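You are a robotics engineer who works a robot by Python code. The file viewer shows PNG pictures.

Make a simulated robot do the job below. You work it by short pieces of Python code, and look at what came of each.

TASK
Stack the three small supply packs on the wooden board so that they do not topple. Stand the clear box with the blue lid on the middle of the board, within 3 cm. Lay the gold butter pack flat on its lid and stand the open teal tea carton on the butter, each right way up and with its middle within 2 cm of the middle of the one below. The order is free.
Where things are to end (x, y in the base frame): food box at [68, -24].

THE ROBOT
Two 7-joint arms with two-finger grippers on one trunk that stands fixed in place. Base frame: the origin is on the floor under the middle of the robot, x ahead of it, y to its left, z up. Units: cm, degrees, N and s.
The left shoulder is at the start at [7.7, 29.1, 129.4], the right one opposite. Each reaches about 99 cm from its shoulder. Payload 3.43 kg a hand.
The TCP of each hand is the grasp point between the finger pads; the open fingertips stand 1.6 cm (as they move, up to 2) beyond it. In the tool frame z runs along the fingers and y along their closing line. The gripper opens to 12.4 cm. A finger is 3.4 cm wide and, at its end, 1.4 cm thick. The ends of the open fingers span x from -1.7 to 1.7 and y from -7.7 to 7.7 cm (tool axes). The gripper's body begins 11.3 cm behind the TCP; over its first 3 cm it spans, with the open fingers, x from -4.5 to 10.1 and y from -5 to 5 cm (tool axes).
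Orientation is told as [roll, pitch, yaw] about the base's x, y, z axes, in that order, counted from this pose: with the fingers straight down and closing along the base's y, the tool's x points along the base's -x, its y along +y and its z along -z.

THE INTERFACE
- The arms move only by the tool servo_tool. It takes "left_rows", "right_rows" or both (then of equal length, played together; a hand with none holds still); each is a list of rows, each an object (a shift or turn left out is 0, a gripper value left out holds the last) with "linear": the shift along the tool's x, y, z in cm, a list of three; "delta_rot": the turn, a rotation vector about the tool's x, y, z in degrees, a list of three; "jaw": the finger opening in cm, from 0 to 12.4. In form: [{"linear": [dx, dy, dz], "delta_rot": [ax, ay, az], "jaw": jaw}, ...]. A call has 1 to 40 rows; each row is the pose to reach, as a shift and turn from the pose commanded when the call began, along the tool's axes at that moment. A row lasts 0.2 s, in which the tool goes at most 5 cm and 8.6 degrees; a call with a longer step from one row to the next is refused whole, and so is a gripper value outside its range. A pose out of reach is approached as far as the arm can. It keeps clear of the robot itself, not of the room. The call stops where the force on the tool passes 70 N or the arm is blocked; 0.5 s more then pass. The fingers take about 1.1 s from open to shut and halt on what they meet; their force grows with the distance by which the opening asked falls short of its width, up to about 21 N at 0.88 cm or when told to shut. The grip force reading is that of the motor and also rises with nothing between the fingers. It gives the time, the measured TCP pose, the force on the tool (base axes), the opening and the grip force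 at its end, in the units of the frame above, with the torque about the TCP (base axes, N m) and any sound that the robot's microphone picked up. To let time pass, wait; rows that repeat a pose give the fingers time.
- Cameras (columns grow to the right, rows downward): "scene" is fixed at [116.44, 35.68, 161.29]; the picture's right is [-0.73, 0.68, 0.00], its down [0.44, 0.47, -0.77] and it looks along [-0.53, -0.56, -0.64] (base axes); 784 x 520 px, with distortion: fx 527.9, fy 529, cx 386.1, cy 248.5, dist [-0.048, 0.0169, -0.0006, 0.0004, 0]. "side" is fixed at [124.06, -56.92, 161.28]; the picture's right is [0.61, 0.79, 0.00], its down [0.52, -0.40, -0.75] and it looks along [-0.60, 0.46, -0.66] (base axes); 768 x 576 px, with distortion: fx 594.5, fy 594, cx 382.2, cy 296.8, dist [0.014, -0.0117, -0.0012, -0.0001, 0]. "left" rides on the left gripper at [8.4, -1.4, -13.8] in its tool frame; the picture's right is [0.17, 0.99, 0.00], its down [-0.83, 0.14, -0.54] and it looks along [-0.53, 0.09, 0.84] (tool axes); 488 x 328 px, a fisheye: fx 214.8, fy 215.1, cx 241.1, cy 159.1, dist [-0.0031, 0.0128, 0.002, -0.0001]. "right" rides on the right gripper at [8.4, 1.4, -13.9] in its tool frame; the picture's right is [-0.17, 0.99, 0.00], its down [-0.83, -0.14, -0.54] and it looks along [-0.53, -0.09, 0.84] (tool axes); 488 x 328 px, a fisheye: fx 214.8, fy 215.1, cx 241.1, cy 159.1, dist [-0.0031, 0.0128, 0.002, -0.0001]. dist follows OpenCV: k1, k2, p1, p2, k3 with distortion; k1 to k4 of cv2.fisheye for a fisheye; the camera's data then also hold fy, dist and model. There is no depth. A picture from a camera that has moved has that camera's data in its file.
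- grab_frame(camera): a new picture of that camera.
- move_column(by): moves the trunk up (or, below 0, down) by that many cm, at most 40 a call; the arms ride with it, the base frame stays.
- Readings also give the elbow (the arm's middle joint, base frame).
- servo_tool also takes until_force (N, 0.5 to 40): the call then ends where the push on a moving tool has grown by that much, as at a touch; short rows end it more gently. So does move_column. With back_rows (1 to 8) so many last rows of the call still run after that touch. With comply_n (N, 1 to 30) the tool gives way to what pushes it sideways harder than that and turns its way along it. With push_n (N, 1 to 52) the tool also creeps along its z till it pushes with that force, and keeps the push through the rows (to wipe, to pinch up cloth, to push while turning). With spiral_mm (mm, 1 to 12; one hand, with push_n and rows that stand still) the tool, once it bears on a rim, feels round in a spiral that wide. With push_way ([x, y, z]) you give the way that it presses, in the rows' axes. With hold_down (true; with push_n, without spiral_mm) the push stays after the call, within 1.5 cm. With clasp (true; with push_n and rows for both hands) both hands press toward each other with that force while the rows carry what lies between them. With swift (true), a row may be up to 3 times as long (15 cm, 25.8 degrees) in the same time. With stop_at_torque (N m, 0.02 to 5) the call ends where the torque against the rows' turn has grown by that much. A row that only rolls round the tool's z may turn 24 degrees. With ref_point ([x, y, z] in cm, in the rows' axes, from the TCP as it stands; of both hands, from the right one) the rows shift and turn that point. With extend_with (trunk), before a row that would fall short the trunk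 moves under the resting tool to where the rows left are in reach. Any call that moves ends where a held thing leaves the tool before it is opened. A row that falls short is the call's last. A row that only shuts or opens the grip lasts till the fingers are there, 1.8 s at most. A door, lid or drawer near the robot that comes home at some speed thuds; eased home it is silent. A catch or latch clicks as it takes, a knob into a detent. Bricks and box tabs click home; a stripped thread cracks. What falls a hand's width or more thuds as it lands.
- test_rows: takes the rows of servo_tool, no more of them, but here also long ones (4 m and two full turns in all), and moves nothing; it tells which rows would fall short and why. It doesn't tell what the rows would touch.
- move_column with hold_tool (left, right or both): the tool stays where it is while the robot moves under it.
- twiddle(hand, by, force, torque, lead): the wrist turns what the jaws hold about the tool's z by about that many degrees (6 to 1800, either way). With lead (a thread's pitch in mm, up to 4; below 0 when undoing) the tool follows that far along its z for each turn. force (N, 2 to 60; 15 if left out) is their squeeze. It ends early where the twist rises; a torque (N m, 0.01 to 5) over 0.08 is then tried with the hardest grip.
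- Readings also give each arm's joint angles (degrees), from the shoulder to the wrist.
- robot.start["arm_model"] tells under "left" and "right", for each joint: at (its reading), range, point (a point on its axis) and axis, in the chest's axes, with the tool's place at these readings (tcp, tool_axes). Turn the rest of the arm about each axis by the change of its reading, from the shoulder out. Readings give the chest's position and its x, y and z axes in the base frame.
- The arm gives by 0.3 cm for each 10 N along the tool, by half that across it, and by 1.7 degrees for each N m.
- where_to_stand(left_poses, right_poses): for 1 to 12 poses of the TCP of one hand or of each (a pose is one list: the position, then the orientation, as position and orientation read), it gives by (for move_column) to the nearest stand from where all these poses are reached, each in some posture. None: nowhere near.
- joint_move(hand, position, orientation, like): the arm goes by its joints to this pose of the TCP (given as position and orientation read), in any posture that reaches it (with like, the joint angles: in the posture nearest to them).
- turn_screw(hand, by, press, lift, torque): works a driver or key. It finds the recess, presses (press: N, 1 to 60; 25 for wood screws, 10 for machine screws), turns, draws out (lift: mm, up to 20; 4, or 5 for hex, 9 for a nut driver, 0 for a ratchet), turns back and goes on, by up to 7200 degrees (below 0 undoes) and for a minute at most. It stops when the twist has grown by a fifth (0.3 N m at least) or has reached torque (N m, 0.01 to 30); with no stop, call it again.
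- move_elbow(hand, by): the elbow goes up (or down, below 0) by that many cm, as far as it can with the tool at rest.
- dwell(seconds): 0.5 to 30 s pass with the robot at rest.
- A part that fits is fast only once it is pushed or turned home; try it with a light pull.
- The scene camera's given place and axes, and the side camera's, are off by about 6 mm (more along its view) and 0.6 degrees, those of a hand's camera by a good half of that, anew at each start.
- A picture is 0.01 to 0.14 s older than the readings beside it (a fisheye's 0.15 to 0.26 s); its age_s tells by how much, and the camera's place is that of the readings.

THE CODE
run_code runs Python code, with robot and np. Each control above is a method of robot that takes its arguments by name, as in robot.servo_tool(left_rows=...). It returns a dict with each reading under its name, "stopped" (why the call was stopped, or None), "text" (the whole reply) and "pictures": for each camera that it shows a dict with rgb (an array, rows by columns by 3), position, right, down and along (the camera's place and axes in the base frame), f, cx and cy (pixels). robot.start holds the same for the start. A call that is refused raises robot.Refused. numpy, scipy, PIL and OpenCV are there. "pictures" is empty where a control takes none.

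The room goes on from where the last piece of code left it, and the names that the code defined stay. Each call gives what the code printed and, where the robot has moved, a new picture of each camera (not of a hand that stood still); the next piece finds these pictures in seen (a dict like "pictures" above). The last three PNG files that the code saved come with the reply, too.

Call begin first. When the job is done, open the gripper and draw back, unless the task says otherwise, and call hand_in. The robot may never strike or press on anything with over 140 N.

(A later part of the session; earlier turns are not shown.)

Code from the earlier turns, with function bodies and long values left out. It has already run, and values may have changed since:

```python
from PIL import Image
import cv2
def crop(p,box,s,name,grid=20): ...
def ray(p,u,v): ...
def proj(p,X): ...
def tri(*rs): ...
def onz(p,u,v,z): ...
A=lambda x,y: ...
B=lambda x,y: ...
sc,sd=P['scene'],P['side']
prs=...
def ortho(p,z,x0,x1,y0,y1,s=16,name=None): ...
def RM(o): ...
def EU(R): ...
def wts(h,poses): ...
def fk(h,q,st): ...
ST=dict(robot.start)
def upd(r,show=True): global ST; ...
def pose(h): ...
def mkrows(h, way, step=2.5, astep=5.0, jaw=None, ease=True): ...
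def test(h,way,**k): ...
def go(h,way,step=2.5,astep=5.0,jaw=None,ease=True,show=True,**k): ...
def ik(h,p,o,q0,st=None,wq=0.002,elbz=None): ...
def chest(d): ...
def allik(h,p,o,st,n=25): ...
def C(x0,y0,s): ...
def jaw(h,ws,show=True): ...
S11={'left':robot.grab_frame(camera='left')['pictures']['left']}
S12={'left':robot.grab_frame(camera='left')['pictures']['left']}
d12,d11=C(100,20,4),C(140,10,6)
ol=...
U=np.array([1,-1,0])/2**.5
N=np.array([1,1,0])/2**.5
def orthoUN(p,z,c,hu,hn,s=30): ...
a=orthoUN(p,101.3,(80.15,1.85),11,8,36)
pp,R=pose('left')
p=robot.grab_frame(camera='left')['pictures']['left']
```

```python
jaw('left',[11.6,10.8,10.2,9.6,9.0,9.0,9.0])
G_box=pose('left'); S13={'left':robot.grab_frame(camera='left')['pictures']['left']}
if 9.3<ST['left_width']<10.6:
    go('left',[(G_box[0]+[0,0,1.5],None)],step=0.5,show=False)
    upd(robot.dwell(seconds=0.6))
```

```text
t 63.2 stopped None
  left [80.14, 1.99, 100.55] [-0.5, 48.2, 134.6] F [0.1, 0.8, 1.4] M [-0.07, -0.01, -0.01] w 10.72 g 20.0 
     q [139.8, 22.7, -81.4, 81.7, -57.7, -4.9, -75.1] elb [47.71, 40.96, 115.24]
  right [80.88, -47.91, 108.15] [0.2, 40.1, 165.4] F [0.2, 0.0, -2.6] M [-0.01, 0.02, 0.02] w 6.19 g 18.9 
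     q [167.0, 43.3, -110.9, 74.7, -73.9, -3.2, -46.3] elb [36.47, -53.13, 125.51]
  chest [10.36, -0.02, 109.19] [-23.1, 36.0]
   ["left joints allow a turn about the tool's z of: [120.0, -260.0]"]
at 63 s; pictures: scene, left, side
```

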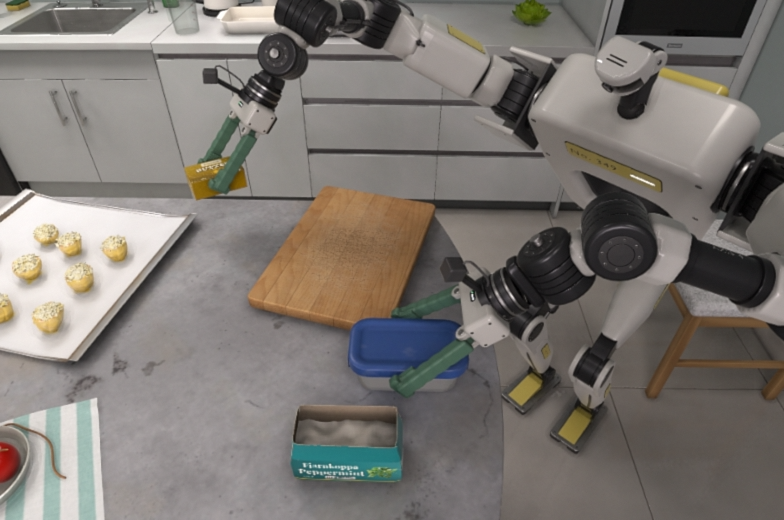

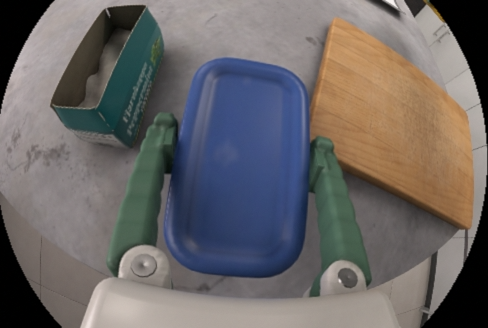

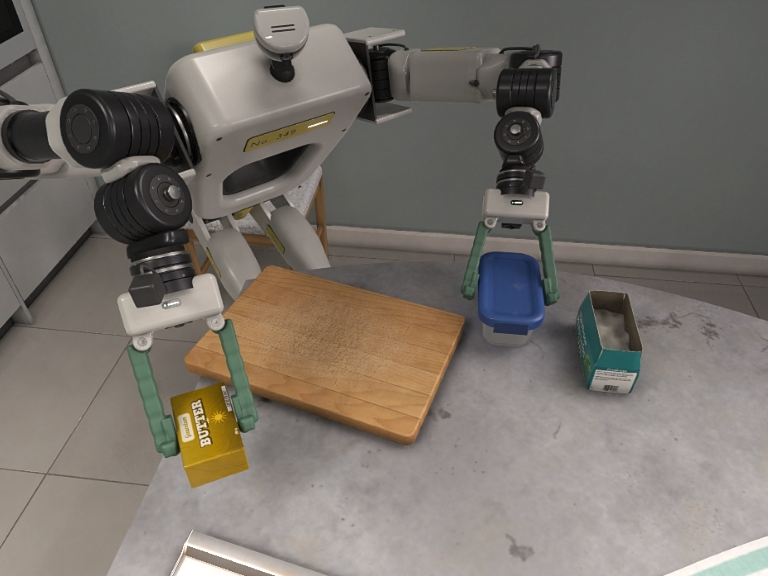

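```python
go('left',[(G_box[0]+[0,0,1.5],None)],step=0.5,show=False)
upd(robot.dwell(seconds=0.8))
p=robot.grab_frame(camera='left')['pictures']['left']
Image.fromarray(np.hstack([S13['left']['rgb'][40:300,110:380],p['rgb'][40:300,110:380]])).resize((1350,650),Image.BICUBIC).save('a.png')
crop(robot.grab_frame(camera='side')['pictures']['side'],(450,200,580,355),6,'b.png',10)
```

```text
t 65.5 stopped None
  left [80.17, 1.84, 102.02] [-0.6, 48.2, 134.5] F [-0.1, -0.8, -0.9] M [0.01, 0.02, -0.02] w 10.72 g 19.8 
     q [141.1, 22.3, -80.9, 80.8, -58.9, -3.9, -74.9] elb [47.79, 40.38, 116.28]
  right [80.83, -47.79, 108.08] [0.2, 40.1, 165.4] F [0.0, 0.2, -2.2] M [0.0, 0.02, 0.02] w 6.19 g 19.7 
     q [167.0, 43.3, -110.9, 74.7, -73.9, -3.2, -46.3] elb [36.47, -53.13, 125.51]
  chest [10.38, -0.02, 109.19] [-23.1, 36.0]
at 66 s; pictures: scene, left, side, a.png, b.png
```

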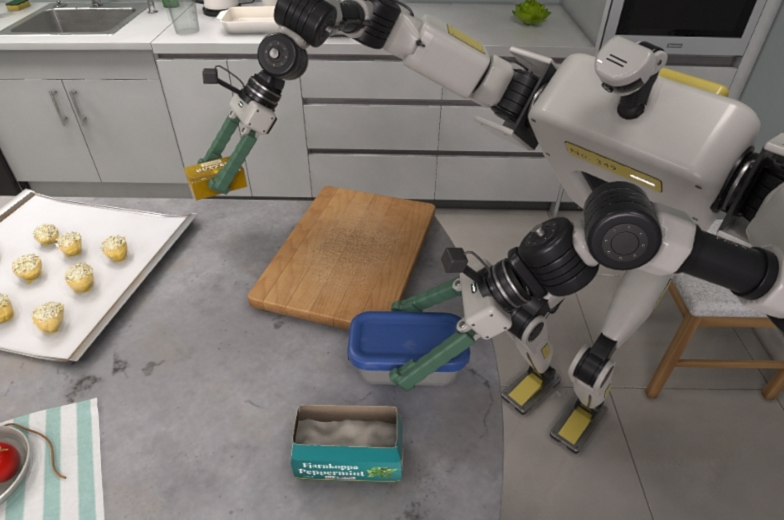

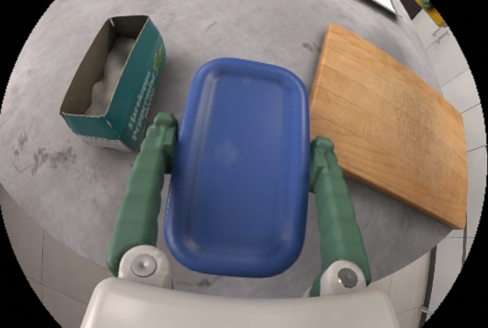

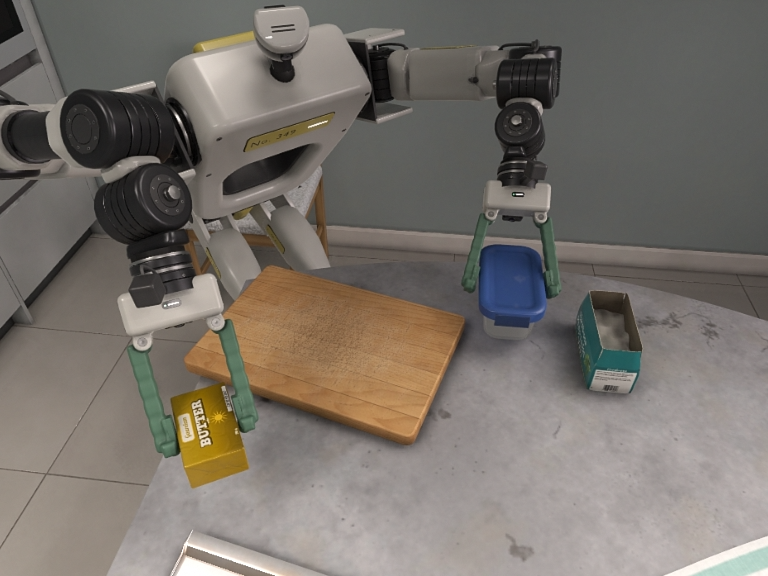

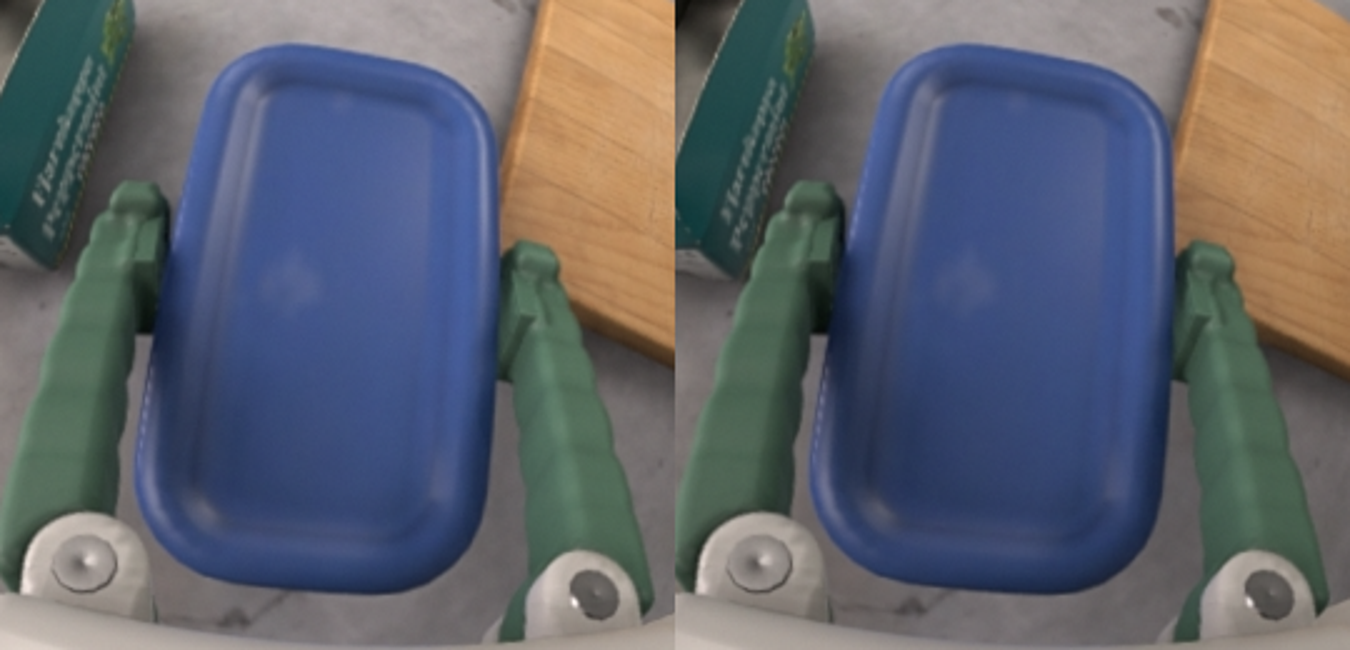

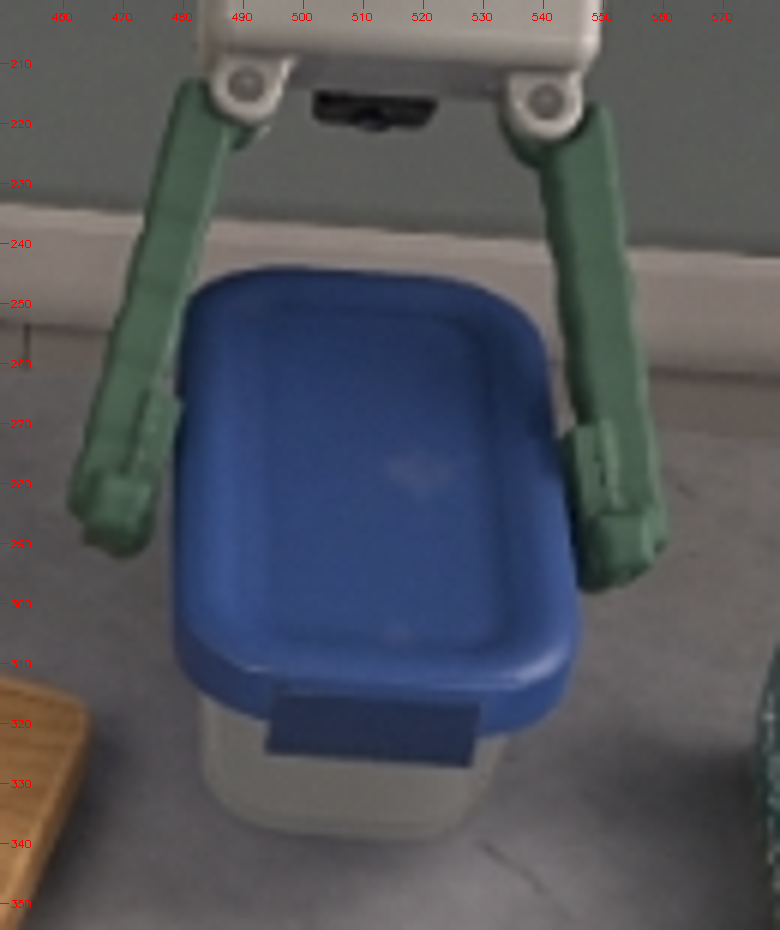

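```python
w=[([80.15,1.85,106.3],None),([68.3,-24.2,106.3],None)]
r=test('left',w+[([68.3,-24.2,102],None)],step=1.5)
if 'every row' in r['text']: go('left',w,step=1.5)
```

```text
35 rows: every row is in reach
t 72.1 stopped None
  left [68.4, -24.25, 106.43] [-0.6, 48.0, 134.5] F [0.9, -1.0, -0.6] M [-0.01, -0.01, -0.03] w 10.72 g 20.0 
     q [152.3, -9.7, -83.4, 70.2, -62.1, -9.2, -51.8] elb [45.97, 19.14, 122.83]
  right [80.82, -47.81, 108.07] [0.2, 40.1, 165.4] F [0.3, -0.4, -2.6] M [0.02, -0.04, 0.02] w 6.19 g 19.6 
     q [167.2, 43.2, -110.8, 74.6, -74.1, -3.1, -46.4] elb [36.42, -53.47, 125.47]
  chest [10.26, -0.06, 109.0] [-23.1, 36.0]
   ["left joints allow a turn about the tool's z of: [60.0, 0.0]"]
at 72 s; pictures: scene, left, side
```

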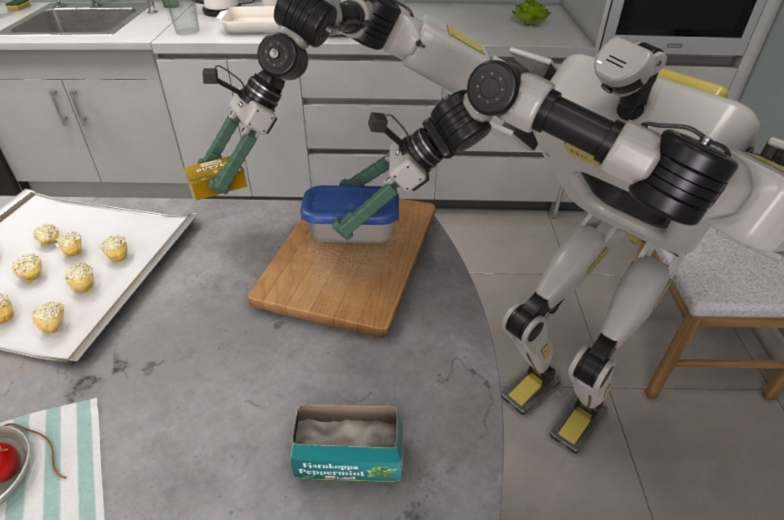

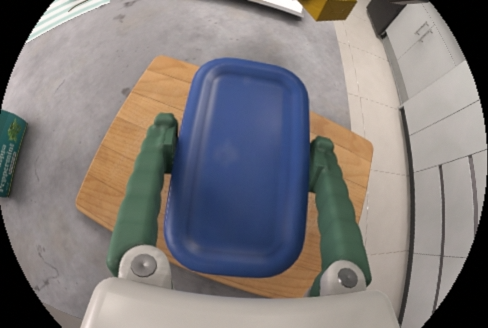

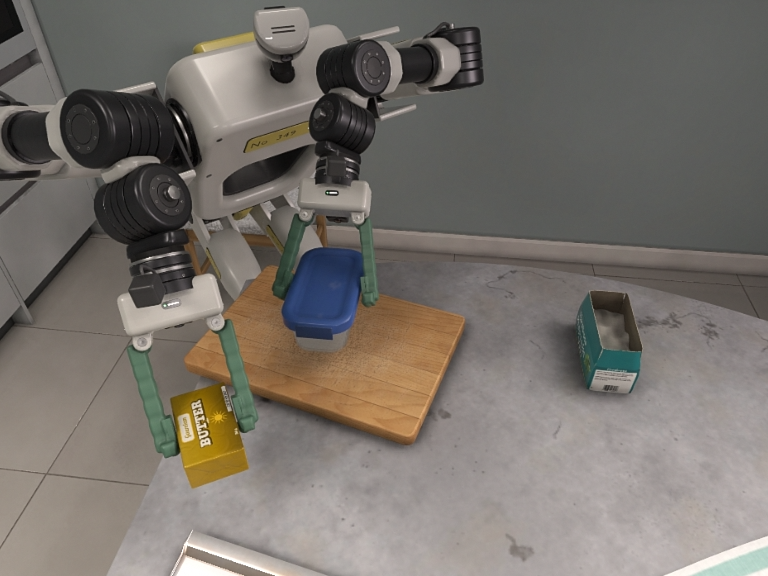

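```python
p=seen['left']
cs=np.array([onz(p,u,v,97.3) for u,v in ((158,54),(74,205),(375,143))]); print(cs.round(1),((cs[1]+cs[2])/2).round(2))
go('left',[([68.3,-24.2,103.8],[-0.5,48.2,134.6])],step=0.8,until_force=3,show=False); print(ST['stopped'],ST['left_position'])
go('left',[([68.3,-24.2,101.8],[-0.5,48.2,134.6])],step=0.15,ease=False,until_force=2.5)
```

```text
[[ 89.9 -26.5  97.3]
 [ 77.6  -5.3  97.3]
 [ 59.  -44.5  97.3]] [ 68.27 -24.91  97.3 ]
None [68.26, -24.11, 103.76]
t 76.4 stopped stopped in row 10 (left hand): the force on the tool changed by as much as was asked; the commanded pose now lies on the row's line, as far along as the tool got
  left [68.26, -24.15, 102.81] [-0.4, 48.1, 135.1] F [-0.3, 0.9, 1.1] M [-0.07, 0.02, 0.01] w 10.72 g 20.0 
     q [147.7, -8.9, -85.4, 73.8, -59.8, -13.5, -50.8] elb [47.32, 20.04, 121.21]
  right [80.8, -47.82, 108.2] [0.2, 40.1, 165.4] F [0.5, -1.1, -2.4] M [-0.02, 0.01, -0.02] w 6.19 g 19.1 
     q [166.2, 43.4, -110.9, 74.9, -73.4, -3.5, -46.2] elb [35.96, -53.42, 126.17]
  chest [10.1, 0.1, 109.79] [-23.7, 35.3]
   ["left joints allow a turn about the tool's z of: [60.0, -50.0]", "stopped in row 10 (left hand): the force on the tool changed by as much as was asked; the commanded pose now lies on the row's line, as far along as the tool got"]
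at 76 s; pictures: scene, left, side
```

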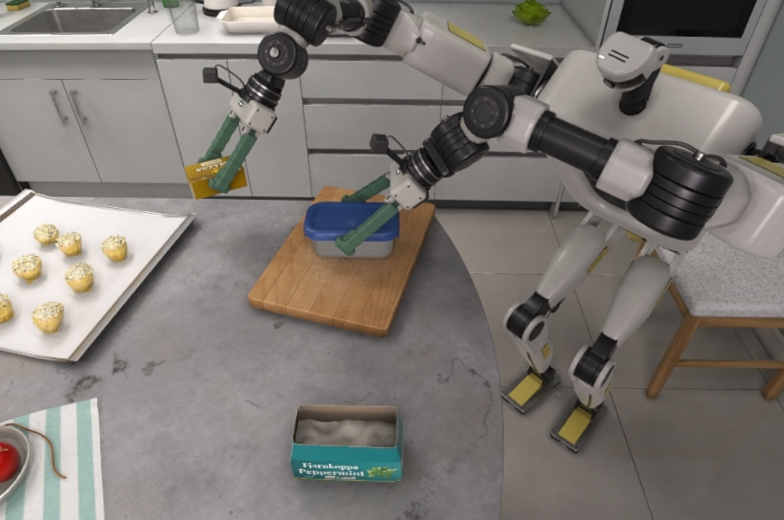

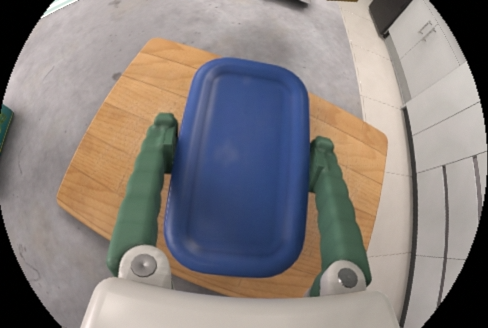

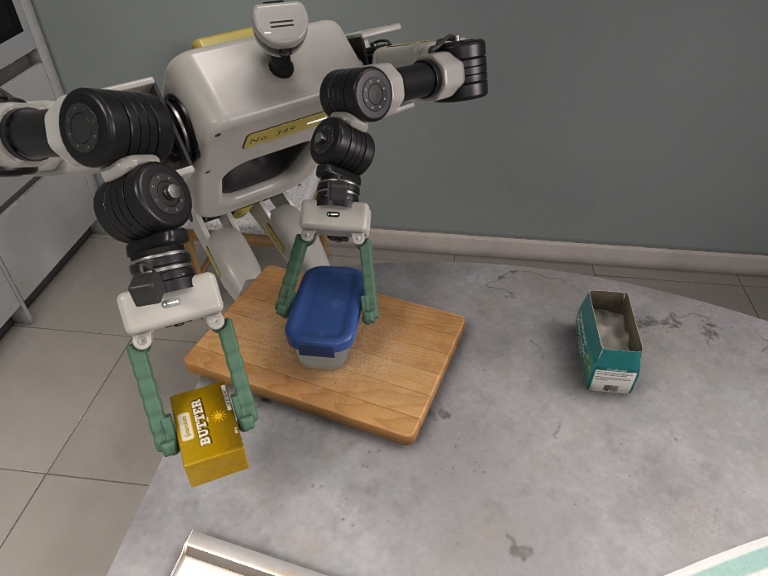

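```python
jaw('left',[10.6,11.2,11.8,12.4,12.4,12.4])
pp,R=pose('left'); P_box=pp.copy()
w=[(pp-2.5*U+[0,0,5],None),(pp-5*U+[0,0,9],None)]
r=test('left',w,step=1.0)
if 'every row' in r['text'] and ST['left_width']>12: go('left',w,step=1.0,until_force=4)
```

```text
t 78.2 stopped None
  left [68.22, -24.25, 102.9] [-0.3, 48.6, 135.2] F [-0.5, -0.2, -0.1] M [-0.01, 0.02, 0.0] w 12.41 g 0.1 
     q [147.6, -8.8, -85.4, 74.1, -59.4, -14.0, -50.8] elb [47.08, 20.02, 121.39]
  right [80.82, -47.82, 108.19] [0.2, 40.1, 165.4] F [0.3, 0.6, -2.6] M [-0.01, 0.03, -0.03] w 6.19 g 20.2 
     q [166.2, 43.4, -110.9, 74.9, -73.4, -3.5, -46.2] elb [35.96, -53.42, 126.17]
  chest [10.12, 0.1, 109.79] [-23.7, 35.3]
   ["left joints allow a turn about the tool's z of: [60.0, -50.0]"]
17 rows: every row is in reach
t 83.2 stopped None
  left [64.92, -20.67, 111.79] [-0.3, 48.6, 135.2] F [0.4, -0.3, 0.9] M [0.0, 0.01, -0.01] w 12.41 g 0.2 
     q [155.3, -4.3, -78.2, 79.6, -68.5, -9.1, -45.9] elb [44.94, 22.89, 126.25]
  right [80.82, -47.82, 108.2] [0.2, 40.1, 165.4] F [-0.1, 0.6, -2.4] M [0.03, 0.02, -0.02] w 6.19 g 19.5 
     q [166.2, 43.4, -110.9, 74.9, -73.4, -3.5, -46.2] elb [35.96, -53.42, 126.17]
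  chest [10.12, 0.1, 109.79] [-23.7, 35.3]
   ["left joints allow a turn about the tool's z of: [130.0, -50.0]"]
at 83 s; pictures: scene, left, side
```

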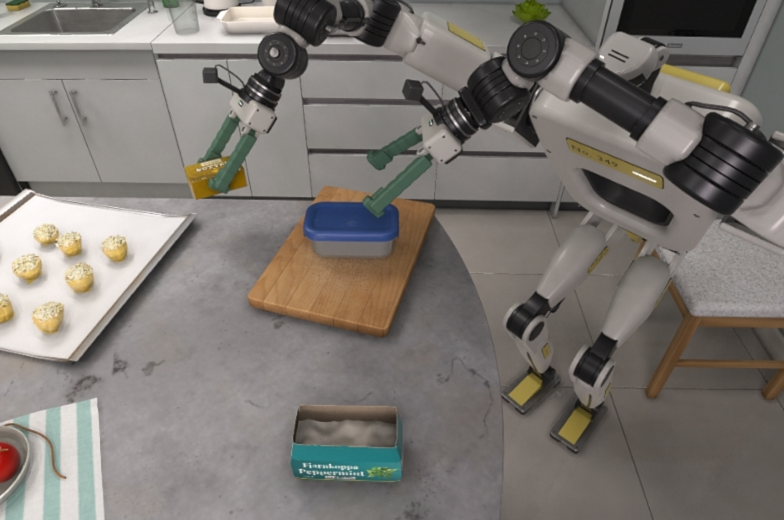

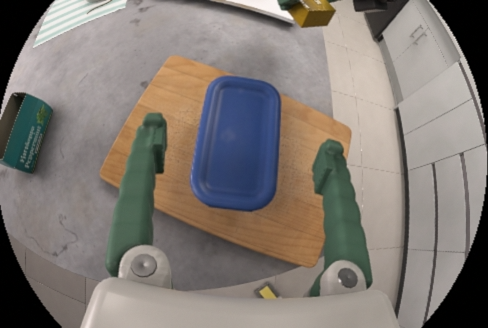

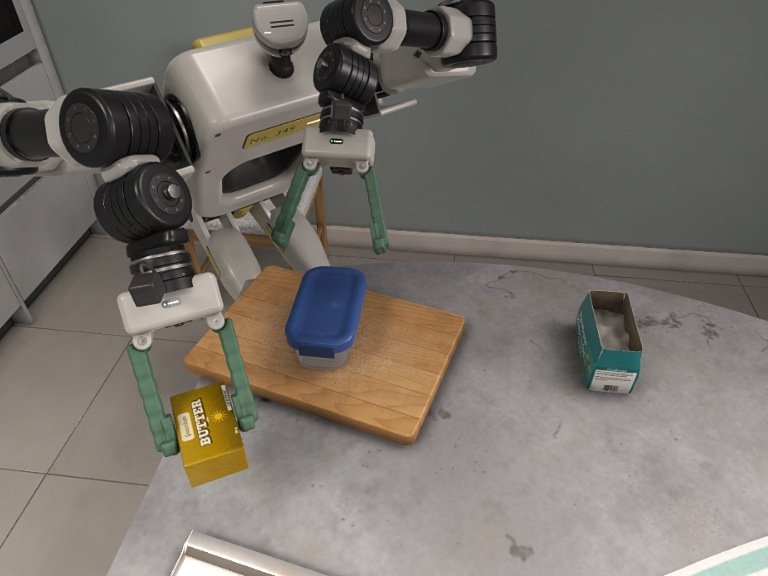

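```python
S14=dict(seen)
Image.fromarray(orthoUN(S14['left'],103.55,(68.3,-24.2),11,8,36)).save('a.png')
w=[([76,16,114],[0,50,140])]
r=test('left',w)
if 'every row' in r['text']: go('left',w)
test('right',[([80,-46,112],[0,40,160]),([68.3,-24.2,112],[0,40,134.3]),([68.3,-24.2,106],None)],ease=False)
for d in ([68.3,-24.2,112,0,40,134.3],[68.3,-24.2,106,0,40,134.3]): print(wts('right',[d]))
```

```text
19 rows: every row is in reach
t 87.4 stopped None
  left [75.9, 16.04, 114.25] [-0.1, 49.5, 139.7] F [0.6, 0.6, -0.1] M [-0.02, 0.01, -0.02] w 12.41 g 0.2 
     q [150.5, 37.9, -75.5, 88.7, -69.7, 4.4, -72.0] elb [41.34, 50.48, 121.59]
  right [80.82, -47.81, 108.2] [0.2, 40.1, 165.4] F [0.1, 0.0, -2.1] M [0.07, 0.0, 0.01] w 6.19 g 19.4 
     q [165.9, 43.4, -110.9, 75.0, -73.3, -3.6, -46.1] elb [35.75, -53.23, 126.19]
  chest [10.06, -0.06, 110.05] [-23.7, 35.3]
   ["left joints allow a turn about the tool's z of: [110.0, -250.0]"]
15 rows: right hand would fall short: row 4, 5, 6, 7, 8, 9, 10, 11, 12, 13, 14, 15 (row 4: joint 1, 5 at its end (1 is at the shoulder); short by 0.8 cm and 1.0 degrees; the last pose is in reach with the trunk moved by 10.0 cm; with extend_with the robot looks for a place from which the rows are in reach)
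10.0
10.0
at 87 s; pictures: scene, left, side, a.png
```

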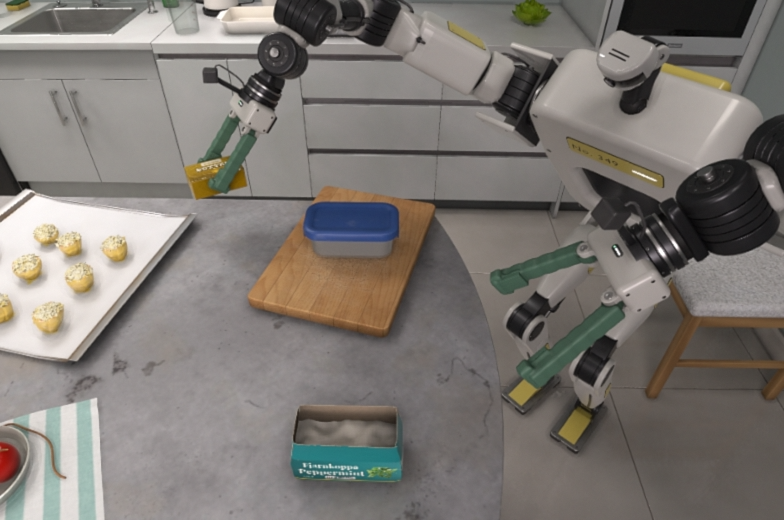

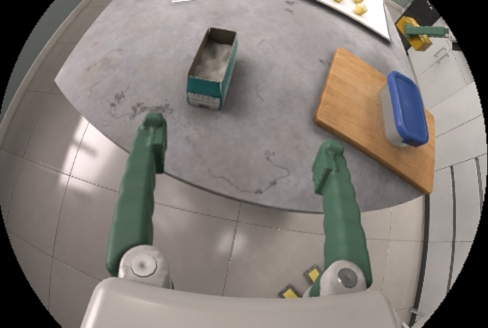

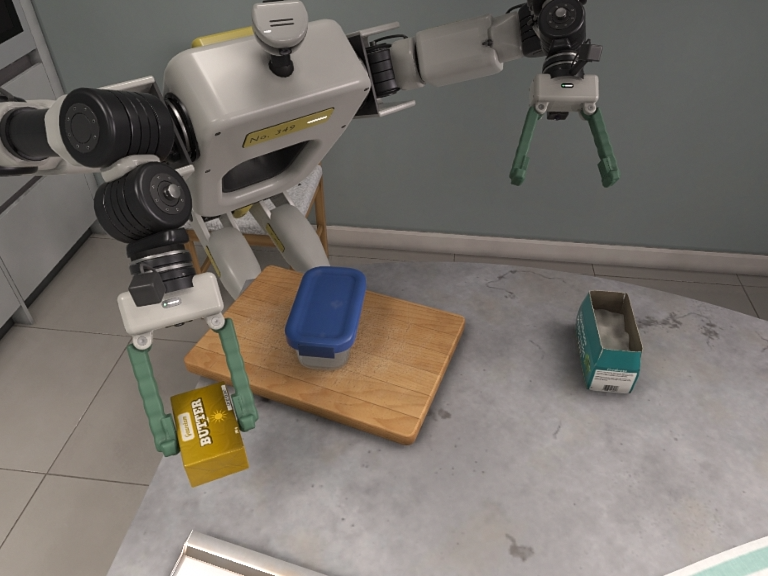

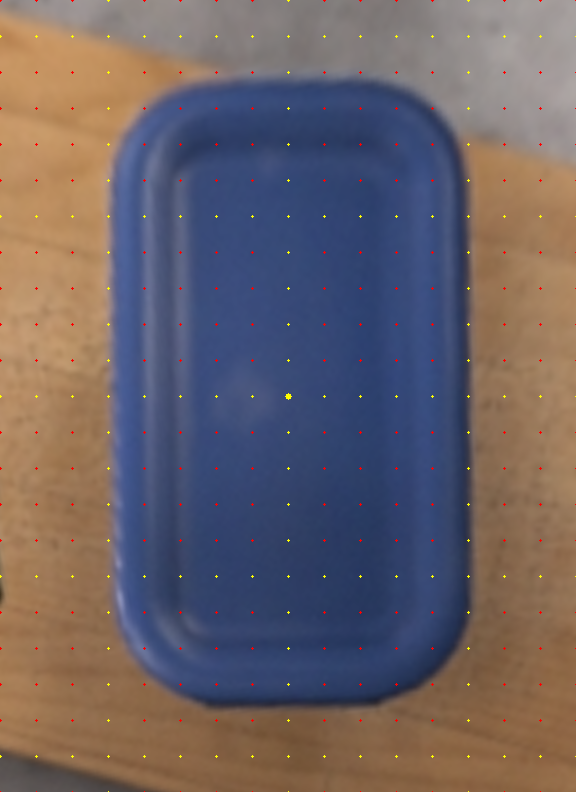

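```python
upd(robot.move_column(by=16,hold_tool='right'))
wb=[([79,-45,112],[0,40,160]),([68.3,-24.2,112],[0,40,134.5])]
r=test('right',wb+[([68.3,-24.2,106],None),([65,-21,115],None)],ease=False)
```

```text
t 90.5 stopped None
  left [76.01, 15.88, 130.09] [-0.7, 49.7, 138.9] F [-0.6, -0.6, -0.1] M [0.01, 0.02, 0.01] w 12.41 g 0.1 
     q [136.8, 32.7, -64.3, 78.8, -76.7, -1.0, -80.9] elb [40.88, 47.57, 134.78]
  right [80.91, -47.9, 108.01] [0.2, 40.1, 165.4] F [-0.2, 0.0, -2.5] M [0.02, -0.01, -0.01] w 6.19 g 20.1 
     q [145.3, 45.3, -116.1, 78.9, -57.6, -11.4, -43.2] elb [35.66, -54.41, 134.9]
  chest [6.91, -0.05, 125.18] [-39.7, 19.3]
21 rows: every row is in reach
at 90 s; pictures: scene, left, side
```

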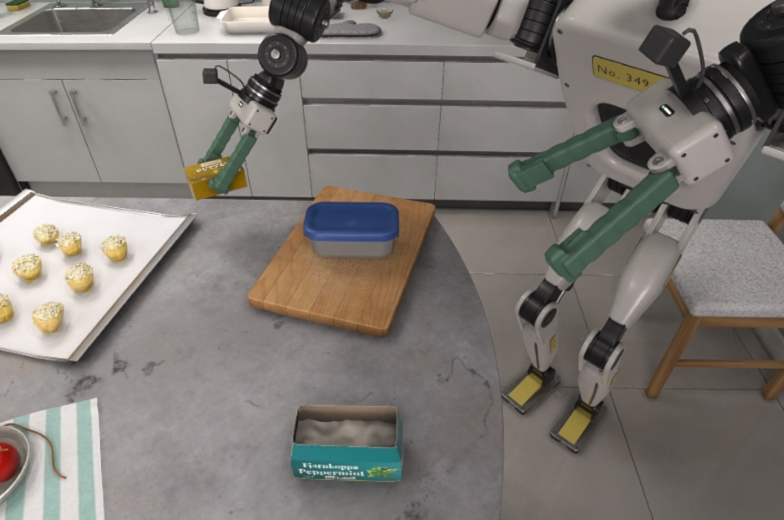

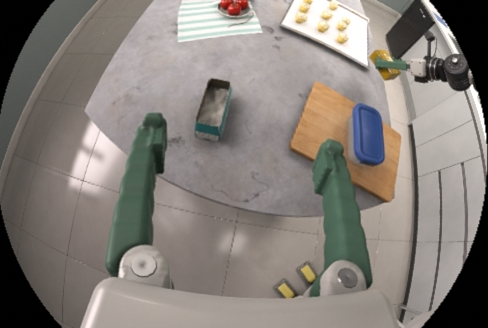

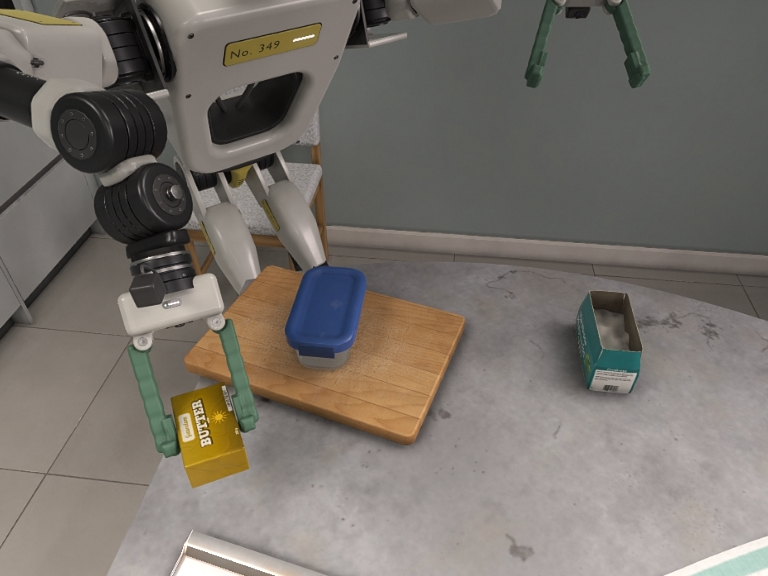

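```python
go('right',wb,step=1.5,astep=3)
p=robot.grab_frame(camera='right')['pictures']['right']; pp,R=pose('right')
Image.fromarray(np.hstack([orthoUN(p,103.55,(68.3,-24.2),11,8,36),orthoUN(p,pp[2]+0.8,(pp[0],pp[1]),11,8,36)])).save('a.png')
```

```text
t 96.1 stopped None
  left [75.92, 15.84, 130.17] [-0.7, 49.8, 138.9] F [0.0, 0.7, 0.2] M [0.01, 0.0, -0.03] w 12.41 g 0.1 
     q [136.7, 32.7, -64.4, 78.9, -76.7, -1.0, -80.8] elb [40.88, 47.57, 134.78]
  right [68.21, -24.17, 112.24] [-0.3, 40.0, 134.3] F [-0.1, 0.2, -3.1] M [0.03, 0.06, 0.01] w 6.19 g 19.4 
     q [160.9, 6.5, -127.6, 94.5, -80.2, 4.4, 32.3] elb [39.27, -31.05, 147.39]
  chest [6.78, -0.03, 125.24] [-39.7, 19.3]
   ["right joints allow a turn about the tool's z of: [140.0, -210.0]"]
at 96 s; pictures: scene, right, side, a.png
```

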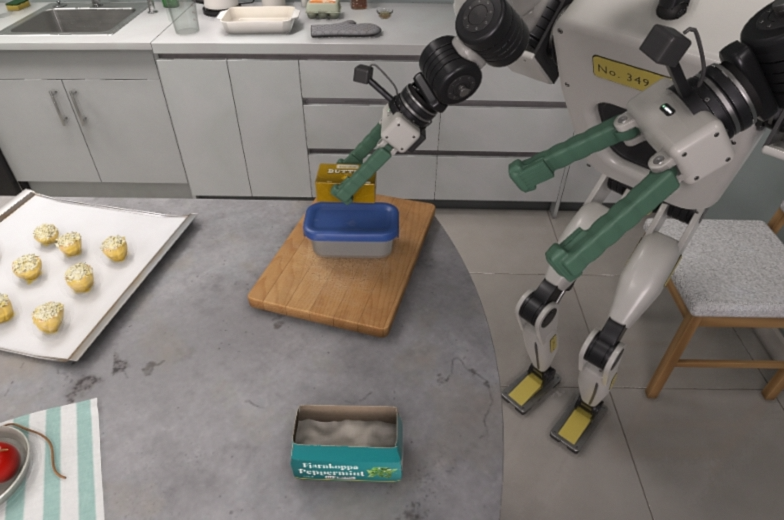

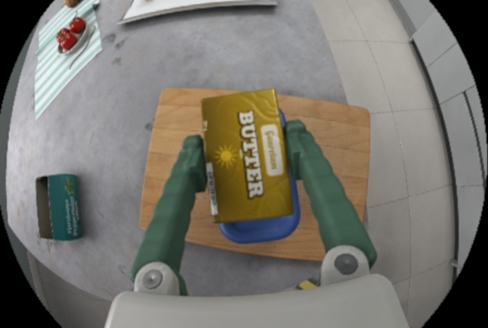

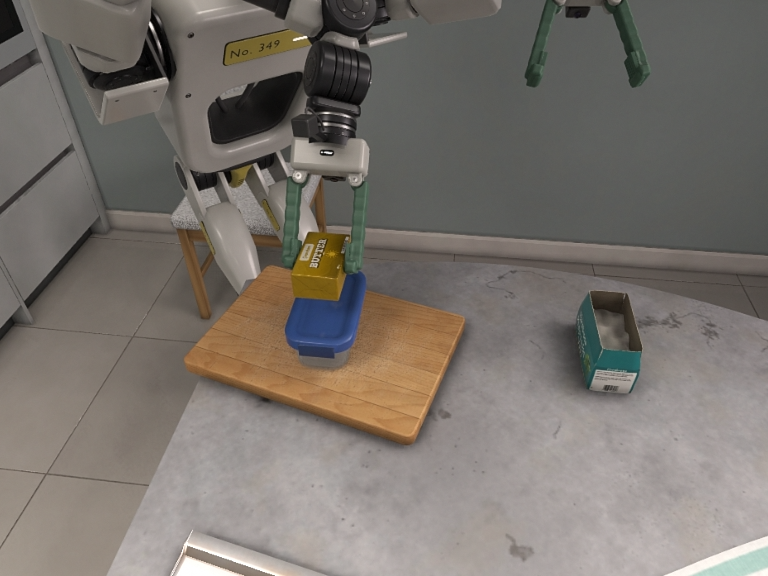

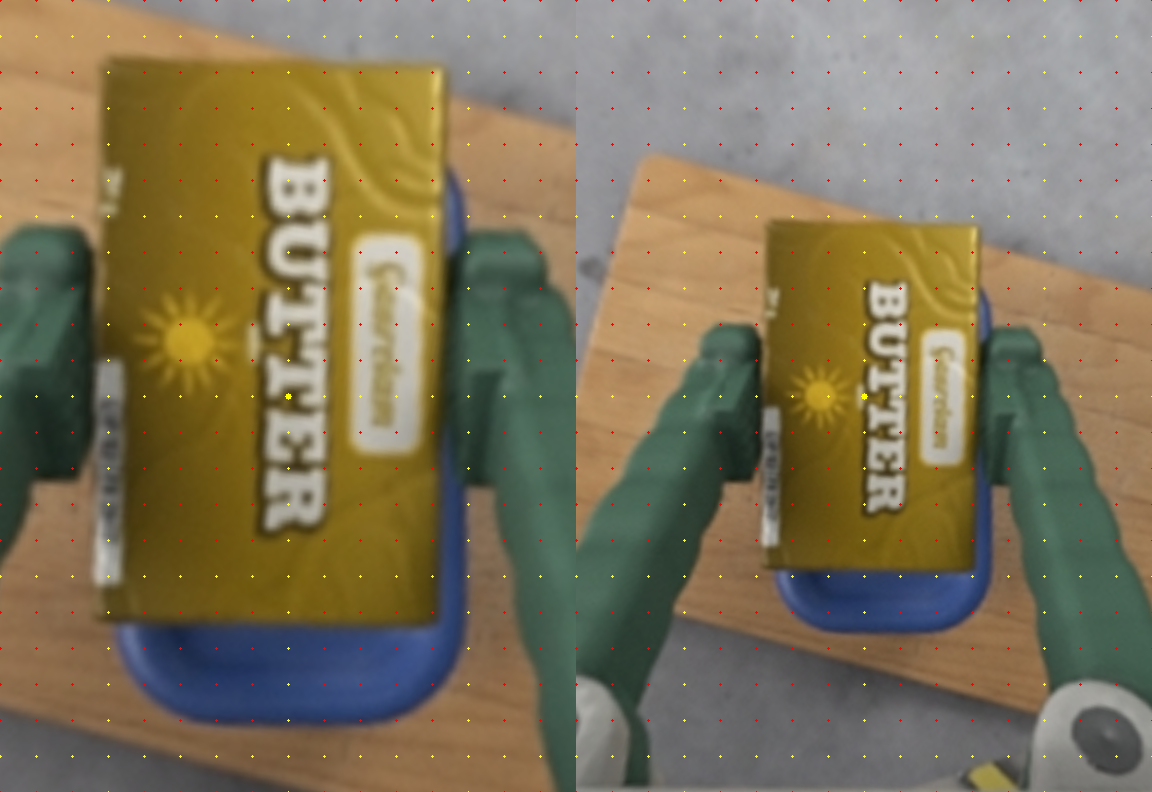

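```python
tb=np.array([68.3,-24.2,0])-0.25*U+0.15*N
go('right',[(tb+[0,0,108.3],[-0.1,39.9,135.1])],step=0.8,until_force=3,show=False); print(ST['stopped'],ST['right_position'],ST['right_orientation'])
go('right',[(tb+[0,0,105.8],[-0.1,39.9,135.1])],step=0.15,ease=False,until_force=3.0)
upd(robot.dwell(seconds=0.6))
```

```text
None [68.38, -23.98, 108.28] [-0.1, 40.1, 135.0]
t 101.4 stopped stopped in row 13 (right hand): the force on the tool changed by as much as was asked; the commanded pose now lies on the row's line, as far along as the tool got
  left [75.92, 15.82, 130.17] [-0.7, 49.8, 138.9] F [0.0, -0.7, -0.3] M [0.01, 0.03, -0.02] w 12.41 g 0.1 
     q [136.8, 32.7, -64.3, 78.9, -76.7, -1.0, -80.9] elb [40.88, 47.57, 134.78]
  right [68.19, -23.92, 106.64] [-0.1, 39.7, 135.1] F [0.1, -0.2, -2.1] M [-0.01, 0.01, 0.05] w 6.19 g 19.6 
     q [156.1, 6.0, -129.2, 96.2, -77.7, 0.1, 36.1] elb [41.62, -30.75, 144.52]
  chest [6.89, -0.12, 125.22] [-39.8, 19.3]
   ["right joints allow a turn about the tool's z of: [130.0, -150.0]", "stopped in row 13 (right hand): the force on the tool changed by as much as was asked; the commanded pose now lies on the row's line, as far along as the tool got"]
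t 102.0 stopped None
  left [75.92, 15.82, 130.18] [-0.7, 49.8, 138.9] F [-0.3, -0.2, 0.6] M [0.0, -0.01, 0.02] w 12.41 g 0.0 
     q [136.8, 32.6, -64.3, 78.9, -76.7, -1.0, -80.8] elb [40.88, 47.57, 134.78]
  right [68.2, -23.93, 106.64] [-0.1, 39.7, 135.0] F [0.5, -0.5, -3.0] M [-0.01, -0.03, 0.05] w 6.19 g 19.4 
     q [156.1, 6.0, -129.2, 96.2, -77.7, 0.1, 36.1] elb [41.62, -30.75, 144.52]
  chest [6.89, -0.12, 125.22] [-39.8, 19.3]
at 102 s; pictures: scene, right, side
```

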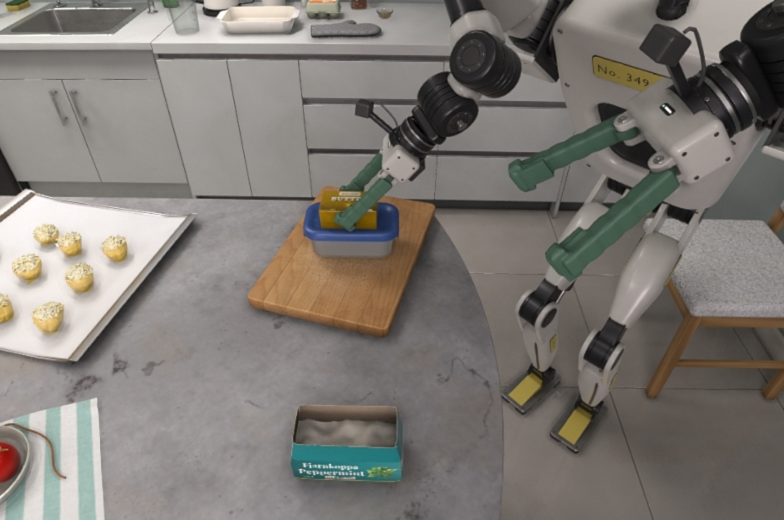

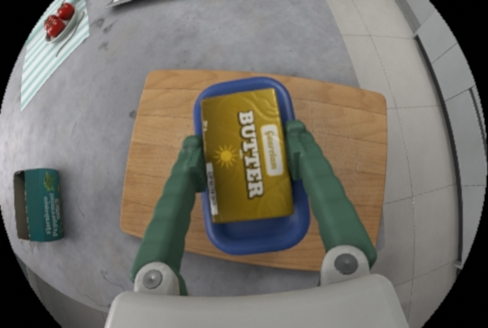

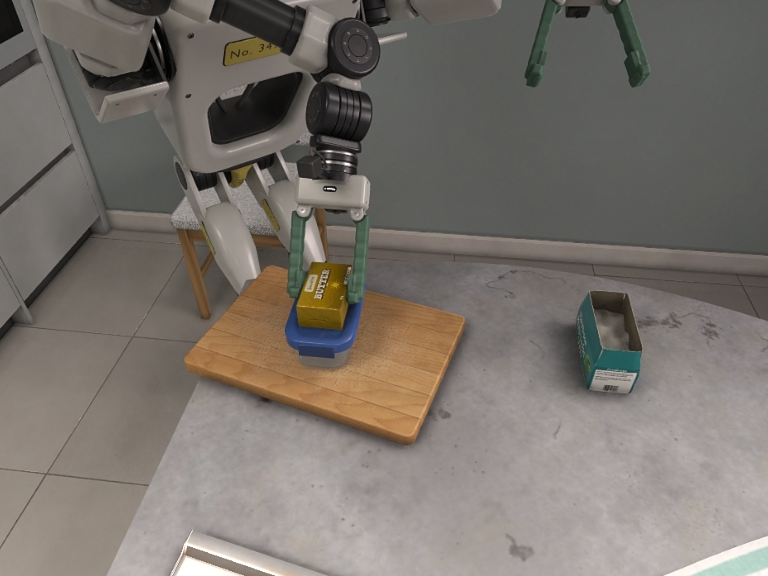

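```python
def nudge(h,d,n=4):
    pp,R=pose(h); row={'linear':[float(x) for x in R.T@np.array(d,float)]}
    upd(robot.servo_tool(**{h+'_rows':[row]*n}),False); upd(robot.dwell(seconds=0.6),False)
    print(ST[h+'_position'],ST[h+'_orientation'],ST[h+'_contact_force'],ST[h+'_moment'])
    return ST[h+'_contact_force'][2]
for i in range(6):
    if nudge('right',[0,0,-0.1])>-0.3: break
```

```text
[68.17, -23.89, 106.62] [-0.1, 39.8, 135.0] [0.3, 0.1, 0.3] [-0.08, 0.01, 0.0]
at 103 s; pictures: scene, side
```

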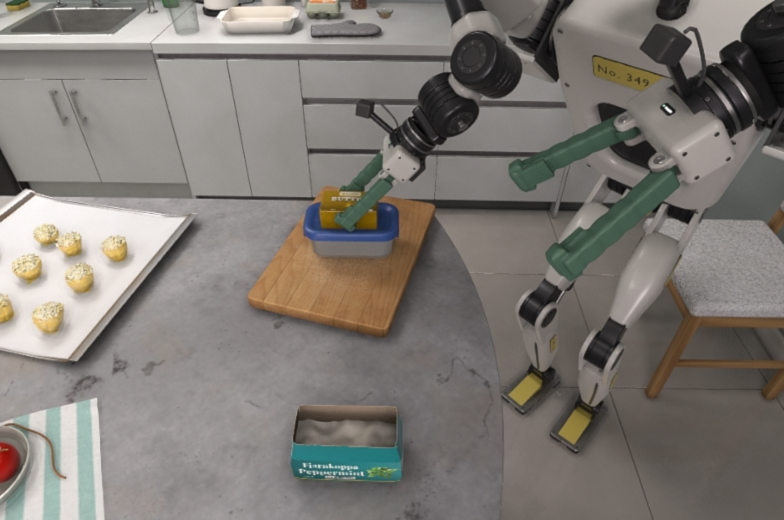

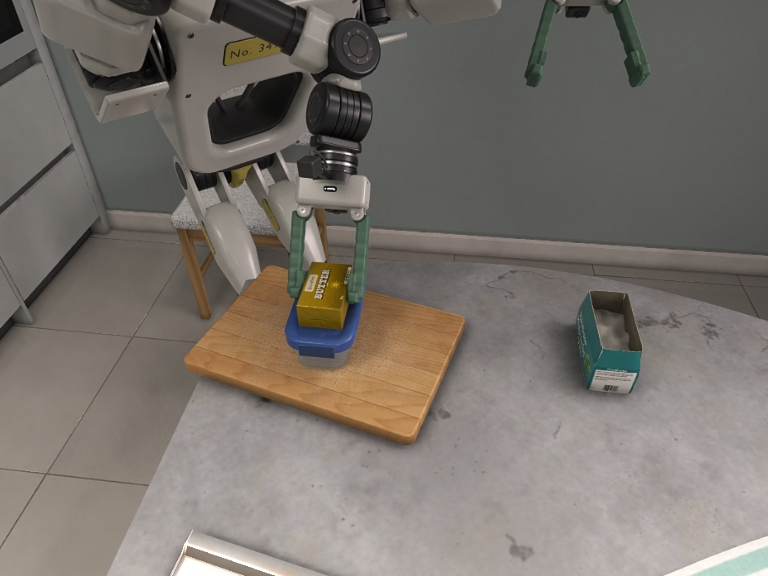

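```python
jaw('right',[6.0,6.5,7.0,7.6,8.2,8.6,8.6,8.6])
pp,R=pose('right'); P_but=pp.copy()
w=[(pp-1.5*U+[0,0,4.5],None),(pp-3*U+[0,0,8],None)]
r=test('right',w,step=1.0)
if 'every row' in r['text'] and ST['right_width']>8: go('right',w,step=1.0,until_force=4)
p=robot.grab_frame(camera='right')['pictures']['right']; S15={'right':p}
Image.fromarray(np.hstack([orthoUN(p,103.55,(68.3,-24.2),11,8,36),orthoUN(p,107.4,(68.3,-24.2),11,8,36)])).save('a.png')
```

```text
t 105.6 stopped None
  left [75.9, 15.83, 130.19] [-0.7, 49.8, 138.9] F [0.1, 0.9, 0.5] M [-0.01, -0.02, 0.02] w 12.41 g 0.1 
     q [136.8, 32.7, -64.3, 78.9, -76.7, -1.0, -80.8] elb [40.88, 47.57, 134.78]
  right [68.24, -24.05, 106.64] [0.0, 39.8, 135.0] F [0.1, 0.1, -0.6] M [0.0, 0.0, -0.01] w 8.56 g 0.0 
     q [155.9, 5.8, -129.3, 96.2, -77.8, -0.2, 36.4] elb [41.34, -30.77, 144.68]
  chest [6.87, -0.11, 125.22] [-39.8, 19.3]
   ["right joints allow a turn about the tool's z of: [130.0, -150.0]"]
15 rows: every row is in reach
t 109.9 stopped None
  left [75.9, 15.83, 130.18] [-0.7, 49.8, 138.9] F [0.3, -0.3, 0.2] M [0.01, 0.02, 0.0] w 12.41 g 0.1 
     q [136.9, 32.6, -64.3, 78.8, -76.8, -1.0, -80.9] elb [40.88, 47.57, 134.78]
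  right [65.99, -21.76, 114.7] [0.0, 39.8, 135.0] F [0.2, 0.8, 0.2] M [-0.03, -0.01, -0.01] w 8.56 g 0.1 
     q [166.1, 3.5, -128.0, 97.2, -79.0, 9.9, 34.8] elb [37.11, -28.92, 150.43]
  chest [6.97, 0.05, 125.11] [-39.8, 19.3]
   ["right joints allow a turn about the tool's z of: [130.0, -200.0]"]
at 110 s; pictures: scene, right, side, a.png
```

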